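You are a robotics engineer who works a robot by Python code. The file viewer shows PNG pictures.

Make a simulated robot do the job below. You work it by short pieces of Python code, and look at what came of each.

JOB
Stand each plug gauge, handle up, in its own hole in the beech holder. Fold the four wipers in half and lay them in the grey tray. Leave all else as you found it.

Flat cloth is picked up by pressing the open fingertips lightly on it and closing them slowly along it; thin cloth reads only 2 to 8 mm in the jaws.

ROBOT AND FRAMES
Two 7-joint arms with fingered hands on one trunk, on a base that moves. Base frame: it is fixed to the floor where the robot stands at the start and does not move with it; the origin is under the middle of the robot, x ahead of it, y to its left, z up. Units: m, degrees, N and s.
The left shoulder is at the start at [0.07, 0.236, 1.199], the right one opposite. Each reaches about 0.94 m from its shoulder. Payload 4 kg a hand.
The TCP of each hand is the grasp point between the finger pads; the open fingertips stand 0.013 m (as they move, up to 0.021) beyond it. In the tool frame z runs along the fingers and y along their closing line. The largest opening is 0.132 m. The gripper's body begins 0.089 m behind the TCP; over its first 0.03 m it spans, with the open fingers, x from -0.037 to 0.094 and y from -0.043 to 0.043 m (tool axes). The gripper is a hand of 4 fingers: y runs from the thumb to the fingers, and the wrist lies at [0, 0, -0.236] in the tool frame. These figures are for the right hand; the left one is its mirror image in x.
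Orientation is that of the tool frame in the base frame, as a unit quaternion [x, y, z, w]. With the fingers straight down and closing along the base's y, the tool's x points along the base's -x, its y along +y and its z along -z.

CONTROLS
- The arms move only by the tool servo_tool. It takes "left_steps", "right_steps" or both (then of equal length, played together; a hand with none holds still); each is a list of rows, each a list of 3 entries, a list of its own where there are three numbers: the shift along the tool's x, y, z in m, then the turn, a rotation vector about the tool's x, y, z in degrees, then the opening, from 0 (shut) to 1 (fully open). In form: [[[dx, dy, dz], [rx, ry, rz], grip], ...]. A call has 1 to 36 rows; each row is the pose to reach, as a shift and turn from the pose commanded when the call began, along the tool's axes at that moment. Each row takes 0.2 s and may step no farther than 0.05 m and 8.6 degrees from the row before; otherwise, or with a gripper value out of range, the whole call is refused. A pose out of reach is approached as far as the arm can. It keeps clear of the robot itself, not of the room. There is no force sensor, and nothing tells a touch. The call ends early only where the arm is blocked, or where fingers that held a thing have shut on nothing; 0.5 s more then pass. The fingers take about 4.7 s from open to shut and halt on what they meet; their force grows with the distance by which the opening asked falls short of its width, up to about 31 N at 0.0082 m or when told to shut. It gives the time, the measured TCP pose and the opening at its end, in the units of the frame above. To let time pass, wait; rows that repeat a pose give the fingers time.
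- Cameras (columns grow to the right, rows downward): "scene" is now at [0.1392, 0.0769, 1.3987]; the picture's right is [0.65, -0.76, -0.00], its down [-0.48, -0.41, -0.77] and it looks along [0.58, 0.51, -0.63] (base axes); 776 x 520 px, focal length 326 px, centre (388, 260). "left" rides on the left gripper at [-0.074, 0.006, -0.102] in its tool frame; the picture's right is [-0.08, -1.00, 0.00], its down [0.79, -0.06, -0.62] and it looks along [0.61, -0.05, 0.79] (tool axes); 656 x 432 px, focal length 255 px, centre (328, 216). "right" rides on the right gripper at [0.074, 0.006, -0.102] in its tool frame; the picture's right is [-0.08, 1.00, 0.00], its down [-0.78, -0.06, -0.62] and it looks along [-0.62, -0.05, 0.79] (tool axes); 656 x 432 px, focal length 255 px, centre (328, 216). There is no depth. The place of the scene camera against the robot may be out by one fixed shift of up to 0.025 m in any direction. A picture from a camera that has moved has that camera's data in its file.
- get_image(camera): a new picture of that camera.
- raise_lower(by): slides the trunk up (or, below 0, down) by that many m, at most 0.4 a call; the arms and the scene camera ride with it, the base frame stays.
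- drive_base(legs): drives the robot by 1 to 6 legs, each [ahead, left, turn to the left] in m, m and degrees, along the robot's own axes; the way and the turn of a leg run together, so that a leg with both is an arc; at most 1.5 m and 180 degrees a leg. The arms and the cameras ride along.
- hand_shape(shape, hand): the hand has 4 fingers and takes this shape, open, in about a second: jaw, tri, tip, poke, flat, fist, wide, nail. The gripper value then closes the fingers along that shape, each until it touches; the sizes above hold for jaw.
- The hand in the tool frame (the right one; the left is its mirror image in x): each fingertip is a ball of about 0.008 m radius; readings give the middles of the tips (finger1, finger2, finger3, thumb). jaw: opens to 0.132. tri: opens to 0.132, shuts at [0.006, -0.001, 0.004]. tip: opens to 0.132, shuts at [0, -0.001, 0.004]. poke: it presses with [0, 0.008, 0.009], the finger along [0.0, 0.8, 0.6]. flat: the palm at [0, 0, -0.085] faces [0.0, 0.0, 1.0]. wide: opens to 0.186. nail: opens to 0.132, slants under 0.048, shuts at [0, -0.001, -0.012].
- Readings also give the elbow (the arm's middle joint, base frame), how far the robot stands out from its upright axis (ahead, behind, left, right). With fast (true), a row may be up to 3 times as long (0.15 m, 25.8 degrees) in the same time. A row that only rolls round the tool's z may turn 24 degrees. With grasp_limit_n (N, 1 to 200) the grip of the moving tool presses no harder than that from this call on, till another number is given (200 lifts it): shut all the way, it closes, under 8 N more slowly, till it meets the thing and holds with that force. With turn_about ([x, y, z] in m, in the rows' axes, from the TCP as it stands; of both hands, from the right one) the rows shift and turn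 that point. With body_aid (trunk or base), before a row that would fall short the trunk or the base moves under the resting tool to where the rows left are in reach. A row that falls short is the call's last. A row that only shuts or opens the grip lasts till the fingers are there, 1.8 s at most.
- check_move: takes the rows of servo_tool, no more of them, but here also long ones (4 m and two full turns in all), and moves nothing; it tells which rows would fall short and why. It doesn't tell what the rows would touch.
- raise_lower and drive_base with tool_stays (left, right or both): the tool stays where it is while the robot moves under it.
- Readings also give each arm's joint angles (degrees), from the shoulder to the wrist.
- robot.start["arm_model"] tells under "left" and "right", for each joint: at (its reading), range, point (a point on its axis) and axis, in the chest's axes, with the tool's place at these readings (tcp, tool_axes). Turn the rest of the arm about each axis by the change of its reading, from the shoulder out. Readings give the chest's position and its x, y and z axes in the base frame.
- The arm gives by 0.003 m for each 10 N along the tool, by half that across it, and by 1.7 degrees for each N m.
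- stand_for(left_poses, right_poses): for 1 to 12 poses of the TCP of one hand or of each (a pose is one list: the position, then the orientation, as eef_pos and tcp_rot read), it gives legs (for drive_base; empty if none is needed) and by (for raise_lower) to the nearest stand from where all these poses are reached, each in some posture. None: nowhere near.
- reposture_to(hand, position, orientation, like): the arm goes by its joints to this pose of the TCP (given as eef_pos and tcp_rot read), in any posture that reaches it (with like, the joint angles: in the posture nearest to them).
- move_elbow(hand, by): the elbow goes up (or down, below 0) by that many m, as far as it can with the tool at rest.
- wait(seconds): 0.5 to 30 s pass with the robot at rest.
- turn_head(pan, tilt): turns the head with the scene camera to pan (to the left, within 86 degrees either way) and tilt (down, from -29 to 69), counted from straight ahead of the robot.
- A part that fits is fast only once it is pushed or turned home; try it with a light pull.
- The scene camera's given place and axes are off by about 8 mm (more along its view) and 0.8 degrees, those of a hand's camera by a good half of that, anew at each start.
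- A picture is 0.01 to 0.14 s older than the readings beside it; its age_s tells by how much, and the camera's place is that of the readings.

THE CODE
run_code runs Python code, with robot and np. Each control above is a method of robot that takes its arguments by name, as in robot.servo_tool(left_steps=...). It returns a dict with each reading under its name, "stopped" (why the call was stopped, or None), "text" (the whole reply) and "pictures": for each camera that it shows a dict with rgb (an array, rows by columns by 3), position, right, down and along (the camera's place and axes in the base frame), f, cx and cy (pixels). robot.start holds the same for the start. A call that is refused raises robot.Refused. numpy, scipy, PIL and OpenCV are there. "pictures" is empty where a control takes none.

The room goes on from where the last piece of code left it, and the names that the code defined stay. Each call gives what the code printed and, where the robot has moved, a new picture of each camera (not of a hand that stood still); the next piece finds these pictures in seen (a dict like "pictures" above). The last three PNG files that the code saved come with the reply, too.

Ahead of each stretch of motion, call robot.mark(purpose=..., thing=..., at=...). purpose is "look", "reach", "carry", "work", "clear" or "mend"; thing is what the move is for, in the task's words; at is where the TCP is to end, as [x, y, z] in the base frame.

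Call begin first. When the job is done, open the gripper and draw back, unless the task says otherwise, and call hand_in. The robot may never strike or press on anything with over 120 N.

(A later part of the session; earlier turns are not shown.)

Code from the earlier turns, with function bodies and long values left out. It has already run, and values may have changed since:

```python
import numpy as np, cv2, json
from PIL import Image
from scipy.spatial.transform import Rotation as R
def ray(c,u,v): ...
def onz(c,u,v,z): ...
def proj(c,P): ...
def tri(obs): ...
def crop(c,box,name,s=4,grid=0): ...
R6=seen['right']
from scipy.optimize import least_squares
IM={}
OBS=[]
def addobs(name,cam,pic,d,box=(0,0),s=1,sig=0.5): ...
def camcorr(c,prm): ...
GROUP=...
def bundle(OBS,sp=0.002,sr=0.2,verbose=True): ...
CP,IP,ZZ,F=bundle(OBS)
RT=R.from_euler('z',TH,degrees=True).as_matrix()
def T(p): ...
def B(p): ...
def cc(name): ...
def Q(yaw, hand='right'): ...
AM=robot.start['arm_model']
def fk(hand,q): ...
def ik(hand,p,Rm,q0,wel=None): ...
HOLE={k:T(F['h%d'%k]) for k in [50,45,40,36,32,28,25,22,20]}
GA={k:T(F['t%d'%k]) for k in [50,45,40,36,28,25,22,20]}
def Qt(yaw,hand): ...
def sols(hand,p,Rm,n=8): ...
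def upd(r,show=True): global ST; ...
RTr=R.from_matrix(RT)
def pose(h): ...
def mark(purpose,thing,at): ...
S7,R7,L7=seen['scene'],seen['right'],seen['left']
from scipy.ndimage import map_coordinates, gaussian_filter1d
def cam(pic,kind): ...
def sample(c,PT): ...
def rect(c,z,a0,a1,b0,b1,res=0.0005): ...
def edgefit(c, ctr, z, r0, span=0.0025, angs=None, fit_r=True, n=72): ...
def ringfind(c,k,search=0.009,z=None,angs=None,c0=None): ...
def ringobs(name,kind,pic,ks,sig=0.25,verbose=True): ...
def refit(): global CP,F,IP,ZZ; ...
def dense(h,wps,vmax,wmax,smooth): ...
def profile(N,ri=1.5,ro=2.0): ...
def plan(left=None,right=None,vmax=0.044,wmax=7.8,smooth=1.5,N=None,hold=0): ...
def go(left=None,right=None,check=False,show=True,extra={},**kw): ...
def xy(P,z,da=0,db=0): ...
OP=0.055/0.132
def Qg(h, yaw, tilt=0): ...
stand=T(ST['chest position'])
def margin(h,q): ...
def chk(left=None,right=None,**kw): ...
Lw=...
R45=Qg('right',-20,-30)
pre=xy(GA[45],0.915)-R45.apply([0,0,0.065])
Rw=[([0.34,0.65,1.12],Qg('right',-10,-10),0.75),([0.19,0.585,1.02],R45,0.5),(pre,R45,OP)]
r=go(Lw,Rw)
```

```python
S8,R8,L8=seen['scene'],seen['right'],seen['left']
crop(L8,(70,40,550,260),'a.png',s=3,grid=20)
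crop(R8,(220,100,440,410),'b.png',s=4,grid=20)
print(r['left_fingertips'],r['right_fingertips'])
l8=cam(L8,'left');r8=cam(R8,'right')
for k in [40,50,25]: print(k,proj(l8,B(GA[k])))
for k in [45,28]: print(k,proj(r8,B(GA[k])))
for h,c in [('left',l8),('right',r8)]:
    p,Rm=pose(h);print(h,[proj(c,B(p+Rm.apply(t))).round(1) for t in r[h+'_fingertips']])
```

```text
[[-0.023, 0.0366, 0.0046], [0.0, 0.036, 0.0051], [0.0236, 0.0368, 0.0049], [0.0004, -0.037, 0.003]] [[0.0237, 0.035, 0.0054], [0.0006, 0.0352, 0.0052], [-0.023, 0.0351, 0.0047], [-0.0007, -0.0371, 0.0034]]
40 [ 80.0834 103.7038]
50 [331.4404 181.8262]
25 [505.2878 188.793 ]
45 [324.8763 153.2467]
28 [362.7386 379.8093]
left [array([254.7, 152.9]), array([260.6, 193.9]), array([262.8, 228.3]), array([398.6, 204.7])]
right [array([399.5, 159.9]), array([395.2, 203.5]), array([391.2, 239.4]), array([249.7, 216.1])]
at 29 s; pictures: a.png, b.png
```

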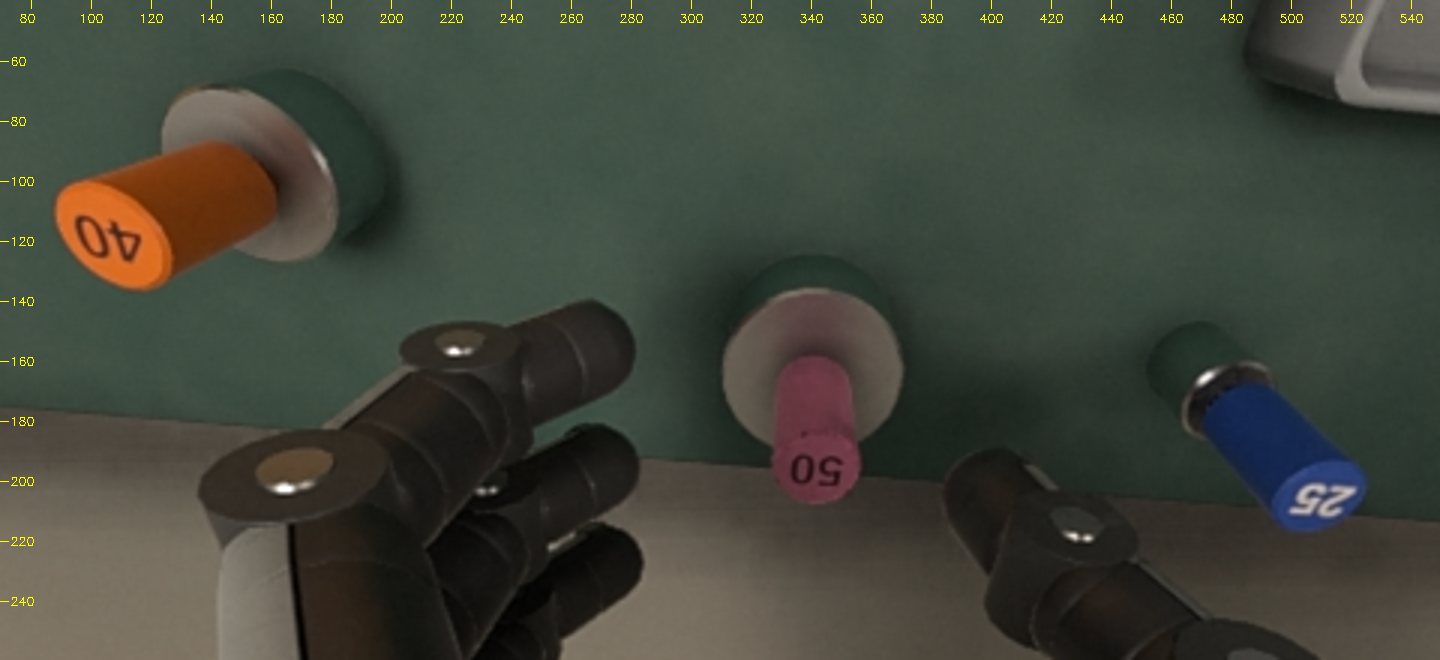

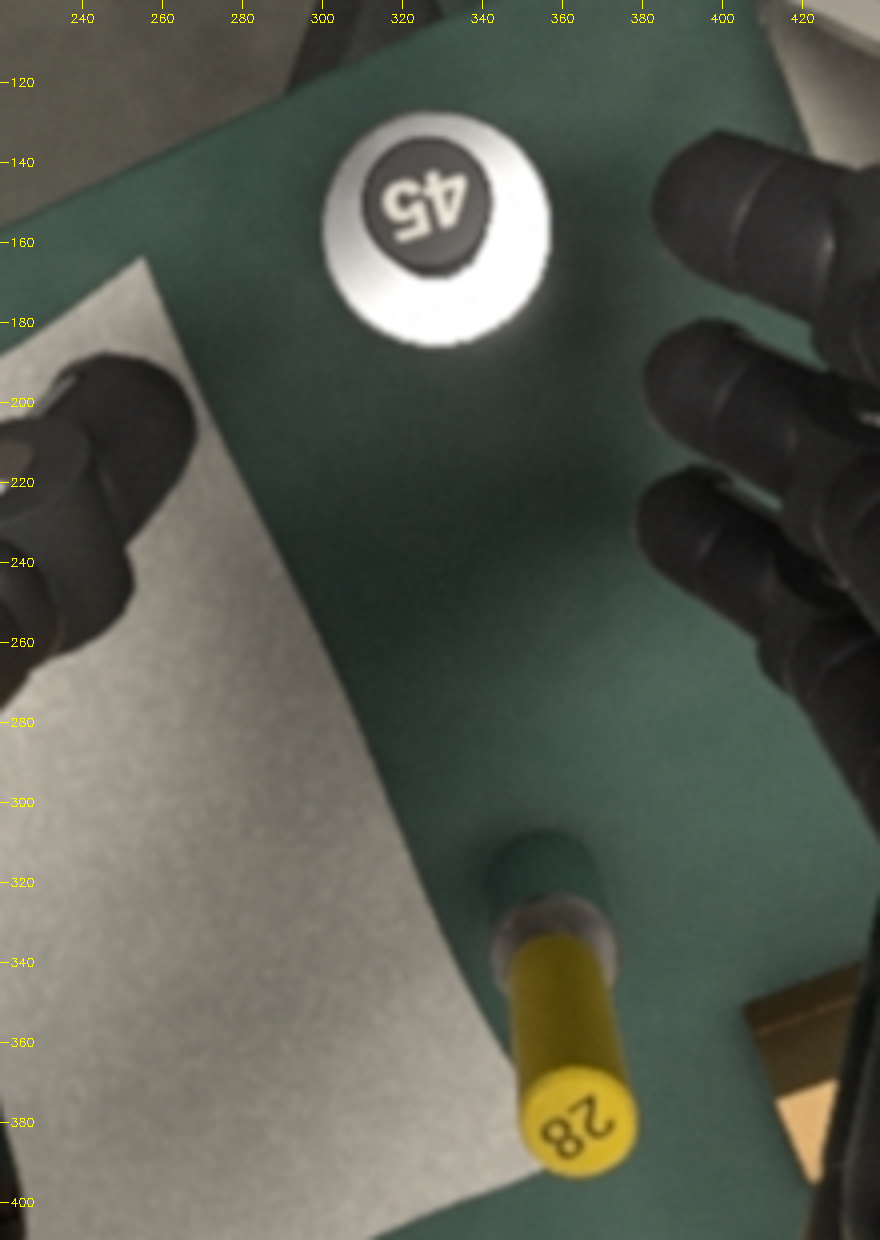

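```python
def samp_uv(img,uv):
    return np.stack([map_coordinates(img[...,i].astype(float),[uv[...,1]-.5,uv[...,0]-.5],order=3,mode='nearest') for i in range(3)],-1)
def edges_along(img,p,nrm,span=3.0):
    ts=np.arange(-span-1,span+1.01,0.25)
    S=samp_uv(img,p[:,None,:]+nrm[:,None,:]*ts[None,:,None])
    g=np.linalg.norm(gaussian_filter1d(S,2,axis=1,order=1),axis=2)[:,4:-4]*4;ts=ts[4:-4]
    i=g.argmax(1);ok=(i>0)&(i<len(ts)-1);i=np.clip(i,1,len(ts)-2);k=np.arange(len(p))
    d=(g[k,i-1]-g[k,i+1])/(2*(g[k,i-1]-2*g[k,i]+g[k,i+1])-1e-9)
    t=ts[i]+np.clip(d,-1,1)*0.25
    return p+nrm*t[:,None],ok,g[k,i]
def tipfit(pic,u,v,dist,a0,a1,rad=0.008):
    # ball silhouette; returns centre pixel, apparent radius (m at given dist)
    c=dict(pic);c.update(position=np.zeros(3),right=np.array([1.,0,0]),down=np.array([0,1.,0]),along=np.array([0,0,1.]))
    th=np.radians(np.linspace(a0,a1,30));x=np.array([u,v,rad])
    for it in range(4):
        d=ray(c,x[0],x[1]);e1=np.cross([0,1,0],d);e1/=np.linalg.norm(e1);e2=np.cross(d,e1)
        p=proj(c,d+np.tan(np.arcsin(x[2]/dist))*(np.outer(np.cos(th),e1)+np.outer(np.sin(th),e2)))
        n=p-x[:2];n/=np.linalg.norm(n,axis=1)[:,None]
        e,ok,g=edges_along(pic['rgb'],p,n,4 if it==0 else 2)
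        D=np.array([ray(c,*q) for q in e[ok]])
        f=lambda y:np.r_[(np.arccos(D@ray(c,y[0],y[1]))-np.arcsin(y[2]/dist))*255,(y[2]-rad)/0.0002]
        s=least_squares(f,x,loss='cauchy',f_scale=0.5,x_scale=[1,1,0.0005]);x=s.x
    return x,np.median(np.abs(s.fun)),e[ok]
CAMT={'left':np.array([-0.074,0.006,-0.102]),'right':np.array([0.074,0.006,-0.102])}
TIPS=[]
def addtips(h,pic,tips,guess,name):
    img=cv2.resize(pic['rgb'],None,fx=3,fy=3,interpolation=cv2.INTER_CUBIC)
    for i,(u,v,a0,a1) in guess.items():
        x,e,pts=tipfit(pic,u,v,np.linalg.norm(np.array(tips[i])-CAMT[h]),a0,a1)
        print(h,i,x,round(e,2));TIPS.append((h,np.array(tips[i]),x[0],x[1]))
        for q in pts: cv2.circle(img,(int(q[0]*3),int(q[1]*3)),1,(255,0,0),-1)
    Image.fromarray(img[300:850,400:1600]).save(name)
addtips('left',L8,r['left_fingertips'],{0:(264,157,-80,60),1:(266,197,-70,60),2:(269,229,-70,50),3:(401,206,150,280)},'a.png')
addtips('right',R8,r['right_fingertips'],{0:(401,151,120,260),1:(397,196,120,260),2:(394,231,130,260),3:(251,206,-100,30)},'b.png')
# nominal camera in the tool frame
for h,pic in [('left',L8),('right',R8)]:
    p=np.array(r[h+'_eef_pos']);Rm=R.from_quat(r[h+'_tcp_rot'])
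    print(h,Rm.inv().apply(pic['position']-p),[Rm.inv().apply(pic[k]) for k in ['right','down','along']])
```

```text
left 0 [265.7931 156.5434   0.0071] 0.11
left 1 [268.9692 195.9121   0.0071] 0.06
left 2 [271.5289 228.0036   0.0072] 0.06
left 3 [401.1327 205.8534   0.0081] 0.21
right 0 [400.3483 151.1688   0.0075] 0.13
right 1 [397.2372 195.7422   0.008 ] 0.2
right 2 [393.6625 231.3359   0.008 ] 0.12
right 3 [250.0765 207.3289   0.0095] 0.09
left [-0.0734  0.0066 -0.1015] [array([-0.079 , -0.9968, -0.0009]), array([ 0.7854, -0.0617, -0.616 ]), array([ 0.614 , -0.0492,  0.7878])]
right [ 0.0744  0.0068 -0.1006] [array([-0.0766,  0.997 ,  0.002 ]), array([-0.7856, -0.0592, -0.6161]), array([-0.6141, -0.0488,  0.7877])]
at 29 s; pictures: a.png, b.png
```

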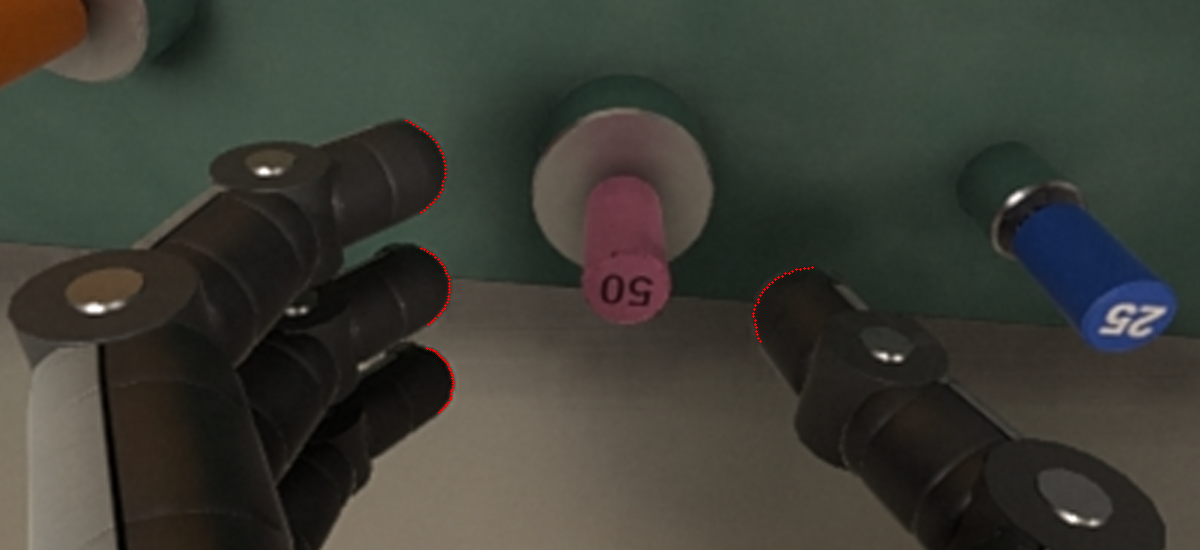

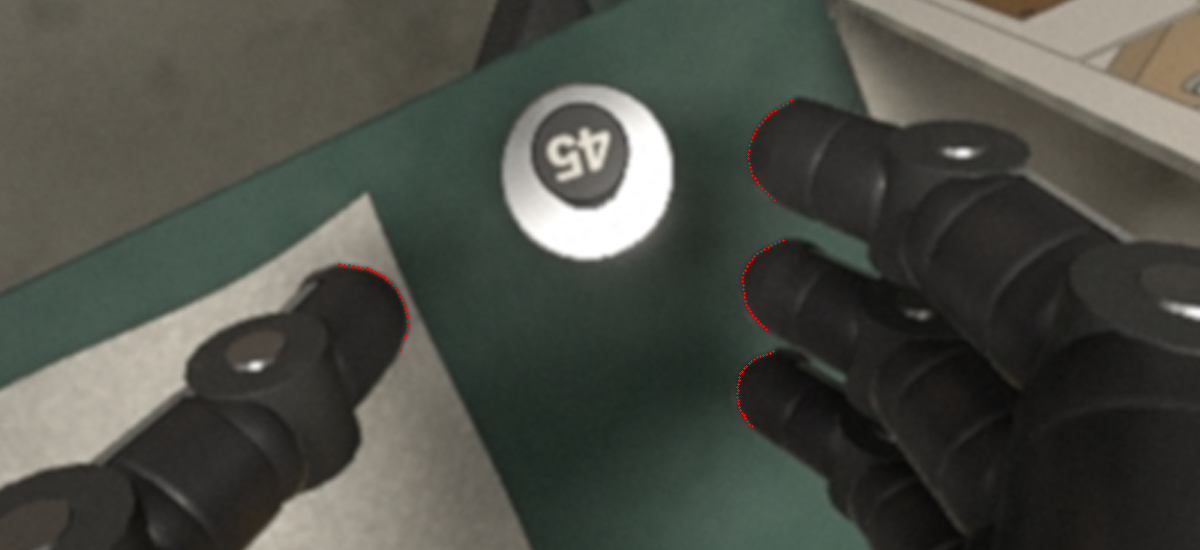

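```python
def nomcam(h):
    s=1 if h=='right' else -1
    return dict(position=CAMT[h].copy(),right=np.array([-0.078,0.997*s,0]),down=np.array([-0.7855*s,-0.061,-0.616]),along=np.array([-0.614*s,-0.0485,0.7878]),f=254.9,cx=328.,cy=216.)
import inspect
_tipfit=tipfit
def addtips(h,pic,tips,guess):
    for i,(u,v,a0,a1) in guess.items():
        x,e,pts=tipfit2(pic,u,v,np.linalg.norm(np.array(tips[i])-CAMT[h]),a0,a1,0.009 if i==3 else 0.0076)
        print(h,i,x,round(e,2));TIPS.append((h,np.array(tips[i]),x[0],x[1]))
def tipfit2(pic,u,v,dist,a0,a1,rad):
    c=dict(pic);c.update(position=np.zeros(3),right=np.array([1.,0,0]),down=np.array([0,1.,0]),along=np.array([0,0,1.]))
    th=np.radians(np.linspace(a0,a1,30));x=np.array([u,v],float);al=np.arcsin(rad/dist)
    for it in range(4):
        d=ray(c,x[0],x[1]);e1=np.cross([0,1,0],d);e1/=np.linalg.norm(e1);e2=np.cross(d,e1)
        p=proj(c,d+np.tan(al)*(np.outer(np.cos(th),e1)+np.outer(np.sin(th),e2)))
        n=p-x[:2];n/=np.linalg.norm(n,axis=1)[:,None]
        e,ok,g=edges_along(pic['rgb'],p,n,4 if it==0 else 2.5)
        D=np.array([ray(c,*q) for q in e[ok]])
        s=least_squares(lambda y:(np.arccos(D@ray(c,y[0],y[1]))-al)*255,x,loss='cauchy',f_scale=0.7);x=s.x
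    return x,np.median(np.abs(s.fun)),e[ok]
TIPS.clear()
def cleantips(t):
    t=np.array(t);y=t[:3,1].mean();z=0.005
    return [[np.sign(t[0,0])*0.023,y,z],[0,y,z],[np.sign(t[2,0])*0.023,y,z],[0,t[3,1],0.0036]]
addtips('left',L8,cleantips(r['left_fingertips']),{0:(264,157,-80,60),1:(266,197,-70,60),2:(269,229,-70,50),3:(401,206,150,280)})
addtips('right',R8,cleantips(r['right_fingertips']),{0:(401,151,120,260),1:(397,196,120,260),2:(394,231,130,260),3:(251,206,-100,30)})
addtips('left',L7,cleantips(robot.start['left_fingertips']),{0:(183,152,-110,10),3:(469,211,170,290)})
addtips('right',R6,cleantips(robot.start['right_fingertips']),{0:(490,143,160,280),3:(175,212,-120,0)})
for h,t,u,v in TIPS: print(h,t,np.array([u,v])-proj(nomcam(h),t))
def topobs(name,kind,pic,d,sig=0.3):
    IM[name]=(kind,pic);c=cam(pic,kind)
    for k,(u,v) in d.items():
        p=T(onz(c,u,v,ZZ[2]))
        e=edgefit(c,p,ZZ[2],0.0095,span=0.0018)
        print(name,k,(e[0]-GA[k][:2])*1000,e[1:])
        u,v=proj(c,B([*e[0],ZZ[2]]));OBS[:]=[o for o in OBS if not(o[0]==name and o[1]=='t%d'%k)];OBS.append((name,'t%d'%k,u,v,sig))
topobs('L8','left',L8,{40:(108,118),50:(342,195),25:(509,205)})
topobs('R8','right',R8,{45:(326.6,149.8),28:(364.6,380)})
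for nm,c,k,uv in [('L8',l8,40,(153,97.5)),('L8',l8,50,(340.5,163)),('R8',r8,45,(329,157))]:
    print(k,edgefit(c,T(onz(c,*uv,0.888)),0.888,k/2000,span=0.003))
addobs('R8','right',R8,dict(wNL=(145,255),hNR=(776,1101)),(220,100),4,sig=0.7)
addobs('R8','right',R8,dict(wNR=(37,270),cBR=(409,96),pNL=(16,287)),sig=1.2)
```

```text
left 0 [264.574  156.6589] 0.25
left 1 [267.8266 195.9811] 0.19
left 2 [270.6007 228.1872] 0.14
left 3 [403.0011 206.9297] 0.21
right 0 [400.5314 151.1886] 0.16
right 1 [396.3025 195.5658] 0.17
right 2 [392.7993 231.0867] 0.16
right 3 [251.093 206.742] 0.13
left 0 [184.4547 151.3942] 0.11
left 3 [469.0695 210.8582] 0.17
right 0 [490.691  144.6818] 0.15
right 3 [175.0735 211.398 ] 0.22
left [-0.023   0.0365  0.005 ] [13.2986  2.5463]
left [0.     0.0365 0.005 ] [11.6685 -0.8528]
left [0.023  0.0365 0.005 ] [10.5286 -2.893 ]
left [ 0.     -0.037   0.0036] [ 2.6554 -0.6858]
right [0.023  0.0351 0.005 ] [-1.1072 -3.146 ]
right [0.     0.0351 0.005 ] [-0.7956 -1.4436]
right [-0.023   0.0351  0.005 ] [-0.6587 -0.1355]
right [ 0.     -0.0371  0.0036] [-4.3696 -0.8857]
left [-0.023   0.0741  0.005 ] [19.664   3.5034]
left [ 0.     -0.0766  0.0036] [-6.1048 -1.5211]
right [0.023  0.0743 0.005 ] [-0.8295 -3.1866]
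right [ 0.     -0.0752  0.0036] [-8.3606 -0.8152]
L8 40 [ 7.537  11.4141] (np.float64(0.009757781169572101), 72, 7.365270793161134e-05)
L8 50 [11.1747  8.6889] (np.float64(0.009576985633939187), 69, 0.00021810353953107507)
L8 25 [13.3576  9.6833] (np.float64(0.010311846704557053), 65, 0.00013284262771164936)
R8 45 [-0.663   1.5501] (np.float64(0.009928047991601957), 72, 4.990999263935515e-05)
R8 28 [0.7538 0.8525] (np.float64(0.010273796229142358), 69, 7.666220468114521e-05)
40 (array([0.5582, 0.9048]), np.float64(0.01930682109912409), 69, 0.00016500044018380802)
50 (array([0.5999, 1.0428]), np.float64(0.025161294503536425), 67, 0.00019651116348819164)
45 (array([0.0426, 0.6418]), np.float64(0.02236297579816644), 72, 7.553253450380028e-05)
at 29 s; pictures: none, as the robot has not moved
```

```python
def bundle(OBS,verbose=True):
    feats=sorted({o[1] for o in OBS}); ims=sorted({o[0] for o in OBS}); cams=['scene','right','left']
    gi={f:i for i,g in enumerate(GROUP) for f in GROUP[g]}
    z0=list(ZZ);X0=[]
    for f in feats:
        ob=[(IM[o[0]][1],o[2],o[3]) for o in OBS if o[1]==f]
        X0.append(F[f] if f in F else onz(*ob[0],z0[gi[f]]) if f in gi else tri(ob)[0])
    nf=len(feats);ni=len(ims)
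    x0=np.r_[np.ravel([CP[k] for k in cams]),np.ravel([IP.get(n,np.zeros(6)) for n in ims]),z0,np.ravel(X0)]
    byim={n:[o for o in OBS if o[0]==n] for n in ims}
    idx={n:np.array([feats.index(o[1]) for o in byim[n]]) for n in ims}
    uv={n:np.array([[o[2],o[3]] for o in byim[n]]) for n in ims}
    sg={n:np.array([o[4] for o in byim[n]]) for n in ims}
    gf=[i for i,f in enumerate(feats) if f in gi];gg=[gi[feats[i]] for i in gf]
    isg=np.array([np.r_[[np.radians(.15)]*3,[.0012]*3] if IM[n][0]=='scene' else np.r_[[np.radians(.35)]*3,[.003]*3] for n in ims])
    tp={h:(np.array([t[1] for t in TIPS if t[0]==h]),np.array([t[2:] for t in TIPS if t[0]==h])) for h in cams[1:]}
    def res(x,full=False):
        cp=x[:18].reshape(3,6);ip=x[18:18+6*ni].reshape(ni,6);zz=x[18+6*ni:21+6*ni];X=x[21+6*ni:].reshape(nf,3)
        r=[];det={}
        for i,n in enumerate(ims):
            c=camcorr(IM[n][1],cp[cams.index(IM[n][0])]+ip[i])
            e=proj(c,X[idx[n]])-uv[n];det[n]=e
            r.append((e/sg[n][:,None]).ravel())
        for j in (1,2):
            e=proj(camcorr(nomcam(cams[j]),cp[j]),tp[cams[j]][0])-tp[cams[j]][1];det[cams[j]]=e;r.append(e.ravel()/0.8)
        r.append(cp[0]/np.r_[[np.radians(.7)]*3,[.012]*3])
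        r.append((cp[1:]/np.r_[[np.radians(.5)]*3,.004,.004,.007]).ravel())
        r.append((ip/isg).ravel())
        r.append((X[gf,2]-zz[gg])/0.0005)
        if full: return cp,ip,zz,X,det
        return np.concatenate(r)
    s=least_squares(res,x0,x_scale=0.01,loss='soft_l1',f_scale=3)
    cp,ip,zz,X,det=res(s.x,True)
    if verbose:
        for k,c in zip(cams,cp): print(k,np.degrees(c[:3]),c[3:],det.get(k,np.zeros(1)).round(1).tolist())
        print('z',zz)
        for i,n in enumerate(ims):
            c=IM[n][1];Rm=np.stack([c['right'],c['down'],c['along']],1)
            print(n,'rms',np.sqrt((det[n]**2).mean()).round(2),'T-rot',np.degrees(RT.T@Rm@ip[i,:3]).round(2),'T-shift',(RT.T@Rm@ip[i,3:]*1000).round(1),[(o[1],e.round(1).tolist()) for o,e in zip(byim[n],det[n]) if np.abs(e).max()>3*o[4]])
    return dict(zip(cams,cp)),dict(zip(ims,ip)),zz,dict(zip(feats,X))
addobs('L8','left',L8,dict(trFR=(1333,100)),(70,40),3,sig=3)
refit()
for k in HOLE: print(k,HOLE[k],GA[k])
def truepose(name,h,st):
    # tool pose (table frame) implied by the fitted camera
    c=camcorr(IM[name][1],CP[h]+IP[name]);n=camcorr(nomcam(h),CP[h])
    Rw=np.stack([c['right'],c['down'],c['along']],1);Rn=np.stack([n['right'],n['down'],n['along']],1)
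    Rt=Rw@Rn.T;p=c['position']-Rt@n['position']
    return T(p),RTr.inv()*R.from_matrix(Rt)
for n,h in [('L8','left'),('R8','right')]:
    p,Rm=truepose(n,h,ST);p0,R0=pose(h);print(h,p,(p-p0)*1000,np.degrees((Rm*R0.inv()).as_rotvec()))
```

```text
scene [ 0.0714 -0.3476  0.1589] [0.0009 0.0081 0.0063] [0.0]
right [0.0487 0.5363 0.0368] [0.0004 0.0006 0.0032] [[-0.2, 0.3], [-0.7, -0.0], [-1.0, -0.5], [-0.7, -0.2], [1.4, 0.3], [0.8, -0.1]]
left [0.2652 0.0918 0.0574] [-0.0036  0.0017 -0.0101] [[-0.1, 0.3], [-0.3, 0.4], [-0.5, 0.3], [-1.8, -0.6], [0.8, -0.1], [1.6, -0.2]]
z [0.8618 0.8937 0.9367]
L0 rms 0.44 T-rot [-0.12 -0.02 -0.22] T-shift [ 0.3 -1.1  0.1] []
L6 rms 0.55 T-rot [-0.11 -0.04 -0.11] T-shift [ 0.1 -1.1  0.5] []
L7 rms 0.15 T-rot [-0.16 -0.03 -0.41] T-shift [-0.3 -0.2  1.1] []
L8 rms 0.33 T-rot [-0.42  0.17  0.41] T-shift [-2.1 -2.   0.1] []
R0 rms 0.85 T-rot [0.24 0.19 0.33] T-shift [ 1.1 -1.4  2.4] []
R6 rms 0.24 T-rot [-0.31 -0.12  0.06] T-shift [-0.1  3.3 -1.5] []
R7 rms 0.18 T-rot [-0.05 -0.1   0.04] T-shift [ 0.4  1.1 -0.3] []
R8 rms 0.48 T-rot [-0.08 -0.24  0.09] T-shift [ 0.6  2.  -0.6] []
S5 rms 0.24 T-rot [-0.03  0.06 -0.02] T-shift [-0.2  0.  -0.3] []
S6 rms 0.23 T-rot [0.01 0.06 0.01] T-shift [-0.6 -0.1 -0.1] []
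S7 rms 0.21 T-rot [ 0.04 -0.12  0.01] T-shift [ 0.9 -0.   0.1] []
50 [0.3964 0.6999 0.8936] [0.5942 1.0362 0.9367]
45 [0.3963 0.7879 0.8937] [0.0473 0.6426 0.9368]
40 [0.3966 0.876  0.8937] [0.554  0.8961 0.9368]
36 [0.3961 0.9642 0.8936] [0.1452 1.3799 0.9369]
32 [0.3023 0.6876 0.8936] [0.1537 1.1907 0.9367]
28 [0.3022 0.7597 0.8938] [0.1962 0.6049 0.9366]
25 [0.3023 0.8316 0.8937] [0.591  1.1542 0.9368]
22 [0.3021 0.904  0.8937] [0.5959 0.7222 0.9368]
20 [0.3018 0.976  0.8936] [0.0745 1.2218 0.9367]
left [0.5764 1.0283 0.9739] [-1.95   -2.696  -0.7802] [-0.388   0.1698  0.4726]
right [0.074  0.6308 0.9698] [ 0.3852  2.9309 -1.5438] [-0.1253 -0.2246  0.2014]
at 29 s; pictures: none, as the robot has not moved
```

```python
ZT,ZH,ZG=ZZ
OFF={'left':np.array([-0.002,-0.0027,-0.0008]),'right':np.array([0.0004,0.0029,-0.0015])} # true - told
g=xy(GA[50],ZT+0.054)-OFF['left']
mark('reach','plug gauge 50',g)
r=go([(g+[0,0,0.035],Qt(0,'left'),0.048/.132),(g,Qt(0,'left'),0.036/.132,0.025)])
L9=robot.get_image(camera='left')['pictures']['left']
crop(L9,(200,80,470,330),'a.png',s=4,grid=20)
```

```text
t 30.7 stopped None base [-0.0579  0.8304] 0.59 chest z 1.4397
  left [0.5952 1.0397 0.9187] yaw,tilts [ 0.1  0.1 -0.1] gap 0.0355 elbow [0.341 1.12  1.341] [74.6, 12.9, -104.0, 38.0, -67.3, 4.1, 27.3]
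  right [0.0739 0.6275 0.9713] yaw,tilts [-22.7  28.   11.2] gap 0.0546 elbow [0.214 0.321 1.367] [74.3, 57.5, -124.1, 137.2, -58.8, -9.6, 91.5]
at 31 s; pictures: scene, left, a.png
```

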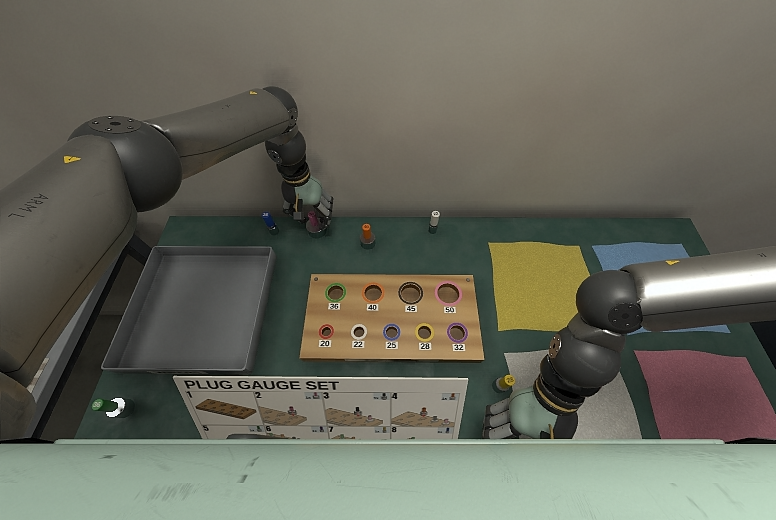

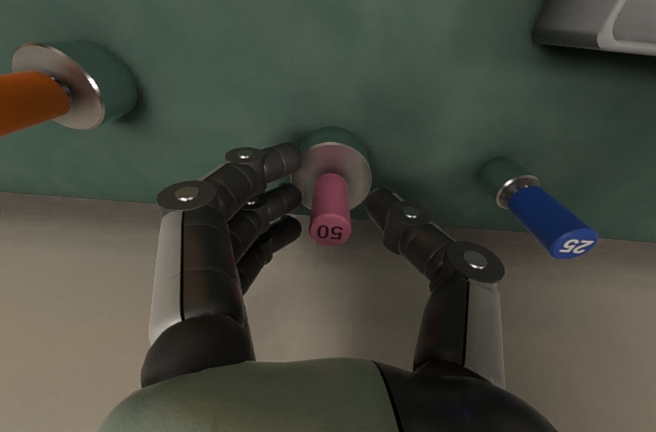

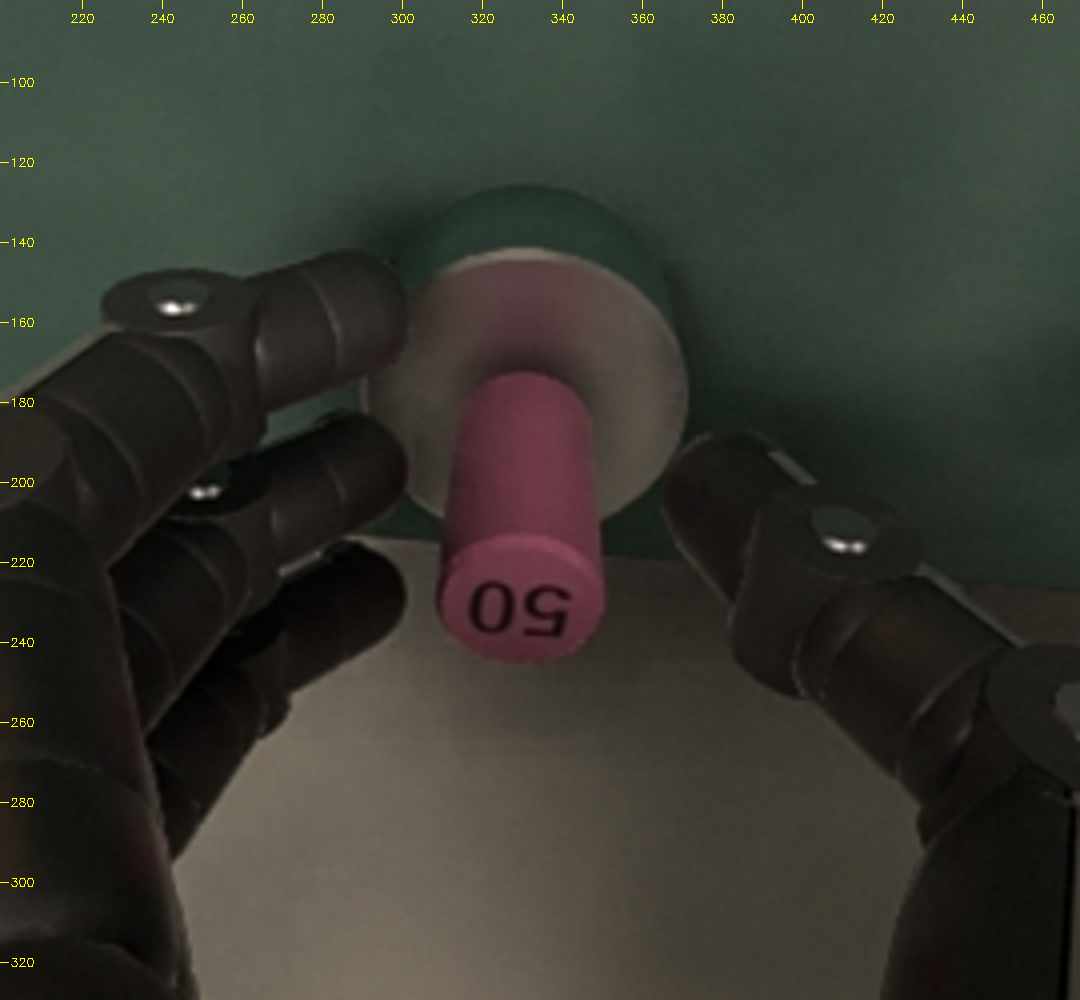

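```python
def toolcam(h,pic):
    c=camcorr(nomcam(h),CP[h]);c['rgb']=pic['rgb'];return c
DIM=dict(rh=0.0100,H=0.0745,hb=0.036,hp=0.0275,hc=0.001,dr=0.0)
def gauge_pts(c,x,k,dim,arcs):
    # x: bottom centre (3) + axis tilt (2), in the frame of c; up0: nominal axis
    p=x[:3];ax=x[3:6]/np.linalg.norm(x[3:6])
    e1=c['position']-p;e1-=ax*(e1@ax);e1/=np.linalg.norm(e1);e2=np.cross(ax,e1)
    P=[];Tn=[];lab=[]
    for nm,a0,a1,n in arcs:
        if nm=='side':
            for sg in (-1,1):
                dd=np.linalg.norm((c['position']-p)-ax*((c['position']-p)@ax));th=sg*np.arccos(dim['rh']/dd)
                for z in np.linspace(a0,a1,n):
                    P.append(p+ax*z+dim['rh']*(np.cos(th)*e1+np.sin(th)*e2));Tn.append(ax);lab.append(nm)
            continue
        rr,z={'top':(dim['rh']-0.0002,dim['H']),'hb':(dim['rh'],dim['hb']),'pt':(k/2000+dim['dr'],dim['hp']),'pb':(k/2000+dim['dr'],dim['hc'])}[nm]
        for th in np.radians(np.linspace(a0,a1,n)):
            P.append(p+ax*z+rr*(np.cos(th)*e1+np.sin(th)*e2));Tn.append(-np.sin(th)*e1+np.cos(th)*e2);lab.append(nm)
    P=np.array(P);uv=proj(c,P);t=proj(c,P+np.array(Tn)*1e-4)-uv;t/=np.linalg.norm(t,axis=1)[:,None]
    return uv,np.stack([t[:,1],-t[:,0]],1),lab
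def gfit(c,p0,up0,k,arcs,free=(),sig_p=(0.02,0.02,0.02),sig_t=5.0,spans=(5,3,2,2),draw=None,box=(220,90,450,300)):
    up0=np.array(up0,float);t1=np.cross(up0,[0,1,0]);t1/=np.linalg.norm(t1);t2=np.cross(up0,t1)
    def unpack(y):
        d=dict(DIM);d.update({f:DIM[f]+y[5+i] for i,f in enumerate(free)})
        return np.r_[np.array(p0)+y[:3],up0+y[3]*t1+y[4]*t2],d
    y=np.zeros(5+len(free))
    for sp in spans:
        x,d=unpack(y);uv,n,lab=gauge_pts(c,x,k,d,arcs)
        e,ok,g=edges_along(c['rgb'],uv,n,sp)
        w=ok*np.clip(g/6,0,1)
        def f(y):
            x,d=unpack(y);uv2,n2,_=gauge_pts(c,x,k,d,arcs)
            return np.r_[((uv2-e)*n2).sum(1)*w/0.4,y[:3]/np.array(sig_p)*3,y[3:5]/np.radians(sig_t)*3,y[5:]/0.005]
        s=least_squares(f,y,loss='soft_l1',f_scale=1.0,x_scale=0.001);y=s.x
    x,d=unpack(y);uv,n,lab=gauge_pts(c,x,k,d,arcs);res=((uv-e)*n).sum(1)
    info={l:round(float(np.median(res[np.array(lab)==l])),2) for l in dict.fromkeys(lab)}
    if draw:
        S=5;img=cv2.resize(c['rgb'][box[1]:box[3],box[0]:box[2]],None,fx=S,fy=S,interpolation=cv2.INTER_CUBIC)
        img=np.clip(img*1.4,0,255).astype(np.uint8)
        for q in uv: cv2.circle(img,(int((q[0]-box[0])*S),int((q[1]-box[1])*S)),1,(0,255,255),-1)
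        Image.fromarray(img).save(draw)
    return x[:3],x[3:]/np.linalg.norm(x[3:]),d,info,float(np.median(np.abs(res)))
ARC=[('top',80,280,30),('hb',-70,70,20),('pt',-45,45,20),('pt',60,110,10),('pb',-45,45,20),('side',0.04,0.07,10)]
c=toolcam('left',L9)
print(gfit(c,[0,0,0.0555],[0,0,-1],50,ARC,free=('rh','hb','hp','hc'),sig_t=0.3,draw='a.png'))
```

```text
(array([0.0027, 0.0008, 0.0625]), array([ 0.0001,  0.0172, -0.9999]), {'rh': np.float64(0.010345883687777719), 'H': 0.0745, 'hb': np.float64(0.040671041515261366), 'hp': np.float64(0.0301213639090235), 'hc': np.float64(0.0020192844156428926), 'dr': 0.0}, {'top': 0.24, 'hb': -0.04, 'pt': -0.06, 'pb': 0.01, 'side': 0.16}, 0.2434422266757129)
at 31 s; pictures: a.png
```

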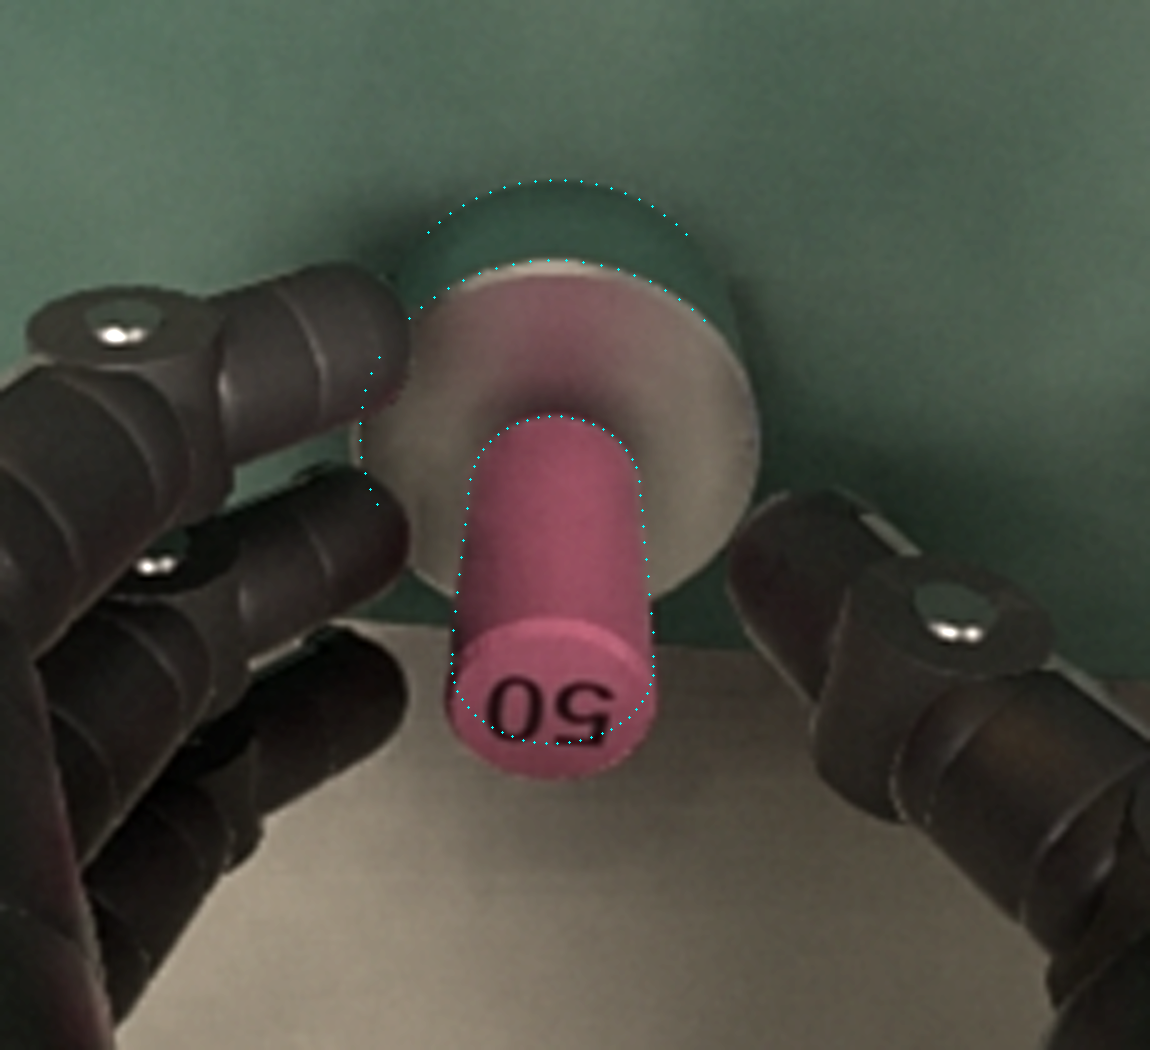

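```python
def gauge_pts(c,x,k,dim,arcs):
    p=x[:3];ax=x[3:6]/np.linalg.norm(x[3:6])
    e1=c['position']-p;e1-=ax*(e1@ax);e1/=np.linalg.norm(e1);e2=np.cross(ax,e1)
    P=[];Tn=[];lab=[]
    for nm,a0,a1,n in arcs:
        if nm in('side','pside'):
            rr=dim['rh'] if nm=='side' else k/2000+dim['dr']
            dd=np.linalg.norm((c['position']-p)-ax*((c['position']-p)@ax))
            for sg in (-1,1):
                th=sg*np.arccos(rr/dd)
                for z in np.linspace(a0,a1,n):
                    P.append(p+ax*z+rr*(np.cos(th)*e1+np.sin(th)*e2));Tn.append(ax);lab.append(nm)
            continue
        rr,z={'top':(dim['rh'],dim['H']),'hb':(dim['rh'],dim['hb']),'pt':(k/2000+dim['dr'],dim['hp']),'pb':(k/2000+dim['dr'],dim['hc'])}[nm]
        for th in np.radians(np.linspace(a0,a1,n)):
            P.append(p+ax*z+rr*(np.cos(th)*e1+np.sin(th)*e2));Tn.append(-np.sin(th)*e1+np.cos(th)*e2);lab.append(nm)
    P=np.array(P);uv=proj(c,P);t=proj(c,P+np.array(Tn)*1e-4)-uv;t/=np.linalg.norm(t,axis=1)[:,None]
    return uv,np.stack([t[:,1],-t[:,0]],1),lab
DIM=dict(rh=0.0100,H=0.074,hb=0.036,hp=0.027,hc=0.001,dr=0.0)
def init_top(c,u,v,ztop,up=(0,0,-1)):
    up=np.array(up,float);d=ray(c,u,v);t=(ztop-c['position']@up)/(d@up);return c['position']+t*d-up*0.0745
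ARC=[('top',80,280,30),('hb',-70,70,20),('pt',-45,45,20),('pt',-110,-45,14),('pt',125,140,4),('pb',-45,45,20),('side',0.04,0.07,10)]
p0=init_top(c,330,229,0.018);print(p0)
print(gfit(c,p0,[0,0,-1],50,ARC,free=('rh','hb','hp','hc'),sig_t=0.3,draw='a.png'))
c8=toolcam('left',L8)
A2=[('top',80,280,30),('hb',-70,70,20),('pt',-130,130,40),('pb',-60,60,20),('side',0.04,0.07,10)]
print(gfit(c8,init_top(c8,108,118,-0.037),[0,0,-1],40,A2,free=('rh','hb','hp','hc'),sig_t=0.3,draw='b.png',box=(60,40,260,170)))
print(gfit(c8,init_top(c8,342,195,-0.037),[0,0,-1],50,A2,free=('rh','hb','hp','hc'),sig_t=0.3))
print(gfit(c,init_top(c,574,245,0.018),[0,0,-1],25,[('top',80,280,30),('hb',-70,70,20),('pt',-90,90,20),('pb',-80,80,20),('side',0.04,0.07,10)],free=('rh','hb','hp','hc'),sig_t=0.3,draw='c.png',box=(450,130,620,280)))
```

```text
[0.001  0.0026 0.0565]
(array([-0.0001,  0.0011,  0.0593]), array([-0.0002,  0.0176, -0.9998]), {'rh': np.float64(0.009946458254073618), 'H': 0.074, 'hb': np.float64(0.04190382993118633), 'hp': np.float64(0.03417962226161602), 'hc': np.float64(0.007507007894073878), 'dr': 0.0}, {'top': 0.14, 'hb': -0.0, 'pt': -0.02, 'pb': 0.02, 'side': 0.0}, 0.15858426196622533)
(array([-0.0207,  0.1342,  0.1161]), array([-0.0187,  0.0008, -0.9998]), {'rh': np.float64(0.010126815940514924), 'H': 0.074, 'hb': np.float64(0.034100900188958755), 'hp': np.float64(0.024853970932791434), 'hc': np.float64(-0.00526256470894058), 'dr': 0.0}, {'top': 0.05, 'hb': -0.04, 'pt': -0.0, 'pb': -0.01, 'side': 0.3}, 0.13661862256366092)
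(array([ 0.0172, -0.0092,  0.1179]), array([-0.    ,  0.016 , -0.9999]), {'rh': np.float64(0.010109201454083215), 'H': 0.074, 'hb': np.float64(0.043420256493296595), 'hp': np.float64(0.03518457483818655), 'hc': np.float64(0.008113967336113108), 'dr': 0.0}, {'top': 0.15, 'hb': 0.0, 'pt': 0.07, 'pb': 0.03, 'side': 0.09}, 0.2056176676517456)
(array([-0.002 , -0.1155,  0.0514]), array([ 0.0028,  0.0018, -1.    ]), {'rh': np.float64(0.009829913290004428), 'H': 0.074, 'hb': np.float64(0.035464018115967194), 'hp': np.float64(0.02750340562476512), 'hc': np.float64(0.0007724229193000704), 'dr': 0.0}, {'top': 0.08, 'hb': -0.03, 'pt': -0.0, 'pb': -0.04, 'side': -0.02}, 0.17068498632060136)
at 31 s; pictures: a.png, b.png, c.png
```

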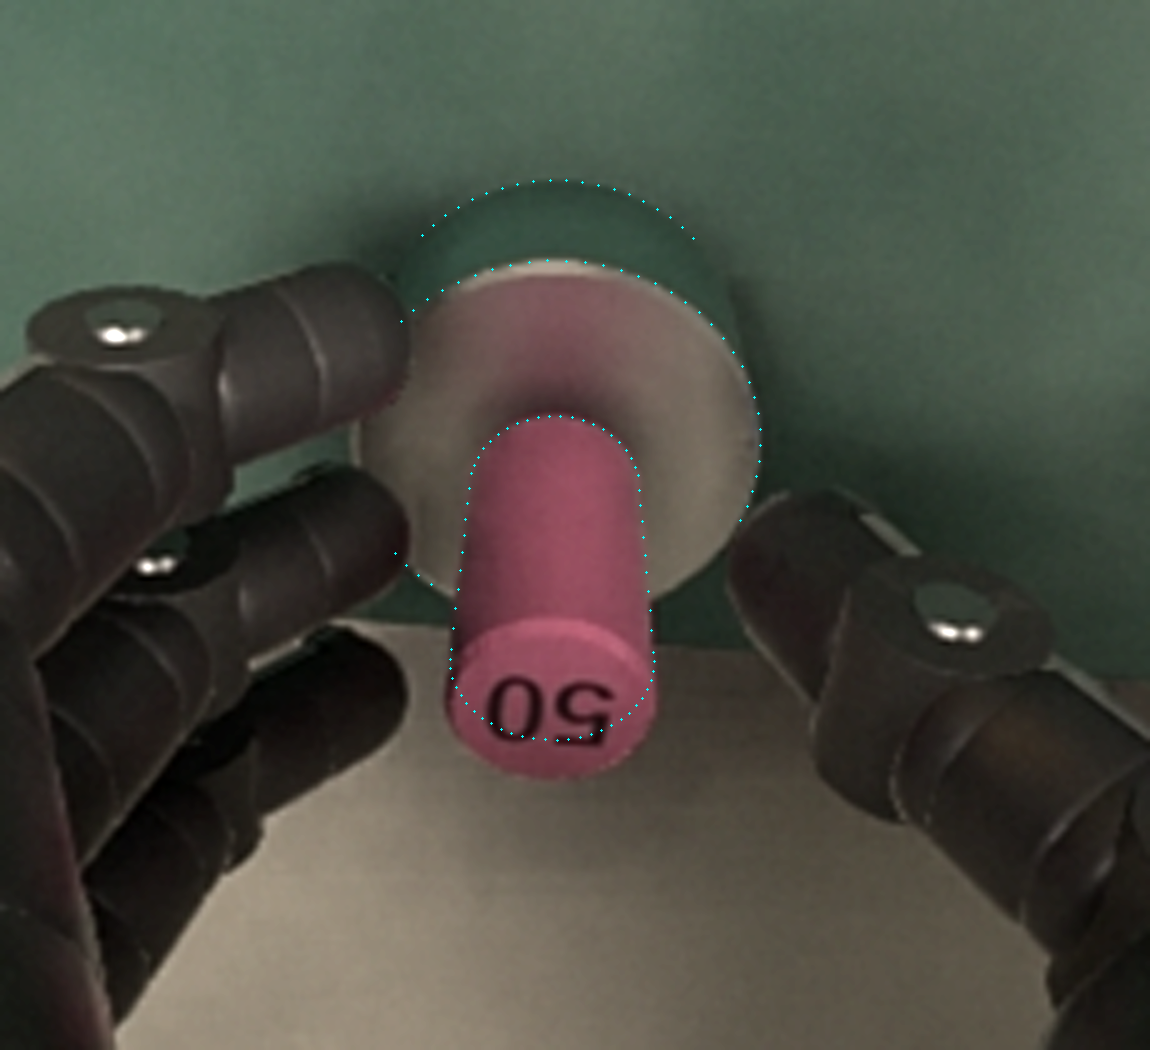

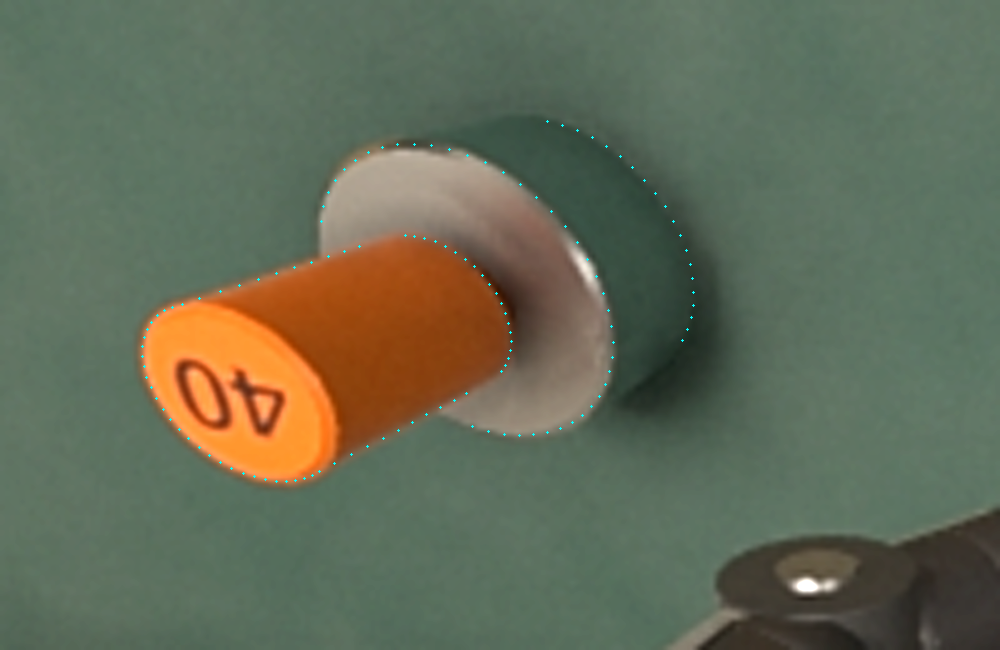

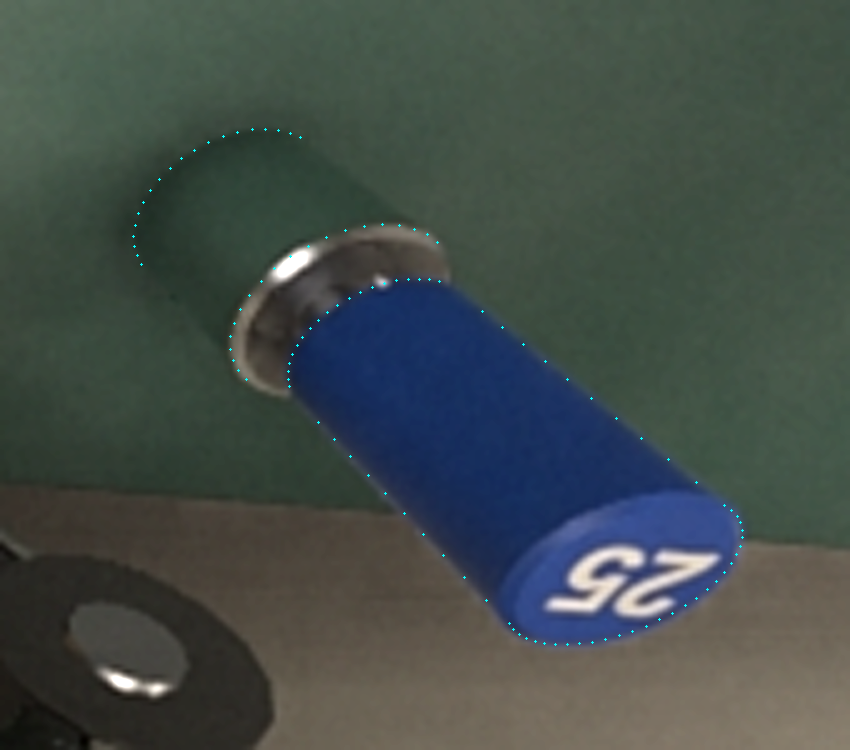

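```python
DIM=dict(rh=0.00995,H=0.074,hb=0.0355,hp=0.0275,hc=0.0008,dr=0.0)
def coarse(c,p0,up0,k,arcs,rng=0.004,zr=0.006):
    img=c['rgb'].astype(float)
    from scipy.ndimage import gaussian_filter
    gx=gaussian_filter(img,(0.7,0.7,0),order=(0,1,0));gy=gaussian_filter(img,(0.7,0.7,0),order=(1,0,0))
    p0=np.array(p0,float);d=p0+np.array(up0)*0.04-c['position'];d/=np.linalg.norm(d)
    best=(-1,None)
    sh=np.arange(-8,8.1,0.5)*rng/0.004;SU,SV=np.meshgrid(sh,sh)
    for t in np.arange(-zr,zr+1e-9,0.0015):
        p=p0+d*t;uv,n,lab=gauge_pts(c,np.r_[p,up0],k,DIM,arcs)
        e1=c['right'];e2=np.cross(d,e1);e2/=np.linalg.norm(e2)
        J1=(gauge_pts(c,np.r_[p+e1*0.0006,up0],k,DIM,arcs)[0]-uv);J2=(gauge_pts(c,np.r_[p+e2*0.0006,up0],k,DIM,arcs)[0]-uv)
        U=uv[None,None]+SU[...,None,None]*J1+SV[...,None,None]*J2-0.5
        G=0
        for i in range(3):
            G=G+(map_coordinates(gx[...,i],[U[...,1],U[...,0]],order=1)*n[:,0]+map_coordinates(gy[...,i],[U[...,1],U[...,0]],order=1)*n[:,1])**2
        sc=np.tanh(np.sqrt(G)/12).mean(-1);i=np.unravel_index(sc.argmax(),sc.shape)
        if sc[i]>best[0]: best=(sc[i],p+e1*0.0006*SU[i]+e2*0.0006*SV[i])
    return best[1]
def gmeas(c,p0,up0,k,arcs,sig_t=1.0,zr=0.006,rng=0.004,**kw):
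    p=coarse(c,p0,up0,k,arcs,rng=rng,zr=zr)
    o=gfit(c,p,up0,k,arcs,sig_t=sig_t,spans=(2.5,1.75,1.5),**kw)
    print(k,'bottom',(o[0]*1000).round(2),'axis',o[1],'at grip',((o[0]+o[1]*0.05)*1000).round(2),o[3],round(o[4],2))
    return o
ARC=[('top',80,280,30),('hb',-70,70,20),('pt',-45,45,20),('pt',-110,-45,14),('pt',80,95,4),('pt',125,140,4),('pb',-45,45,20),('side',0.04,0.07,10)]
o=gmeas(c,[0,0,0.056],[0,0,-1],50,ARC,draw='a.png')
o=gmeas(c8,init_top(c8,342,195,-0.037),[0,0,-1],50,A2)
o=gmeas(c8,init_top(c8,108,118,-0.037),[0,0,-1],40,A2)
o=gmeas(c8,init_top(c8,509,205,-0.037),[0,0,-1],25,[('top',80,280,30),('hb',-70,70,20),('pt',-90,90,20),('pb',-80,80,20),('side',0.04,0.07,10)])
```

```text
50 bottom [ 0.44  0.86 53.96] axis [-0.0007  0.0242 -0.9997] at grip [0.41 2.07 3.97] {'top': -0.0, 'hb': -0.07, 'pt': -0.03, 'pb': 0.13, 'side': 0.02} 0.17
50 bottom [ 17.09  -9.12 110.04] axis [-0.0019  0.0188 -0.9998] at grip [16.99 -8.19 60.04] {'top': 0.02, 'hb': -0.01, 'pt': 0.0, 'pb': 0.05, 'side': -0.04} 0.15
40 bottom [-22.19 130.83 115.16] axis [-0.0013  0.0439 -0.999 ] at grip [-22.26 133.03  65.2 ] {'top': 0.09, 'hb': -0.17, 'pt': -0.03, 'pb': 0.1, 'side': 0.07} 0.16
25 bottom [  15.11 -126.6   109.18] axis [ 0.0069  0.0015 -1.    ] at grip [  15.45 -126.52   59.19] {'top': 0.0, 'hb': 0.07, 'pt': -1.6, 'pb': -0.04, 'side': 0.12} 0.24
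at 31 s; pictures: a.png
```

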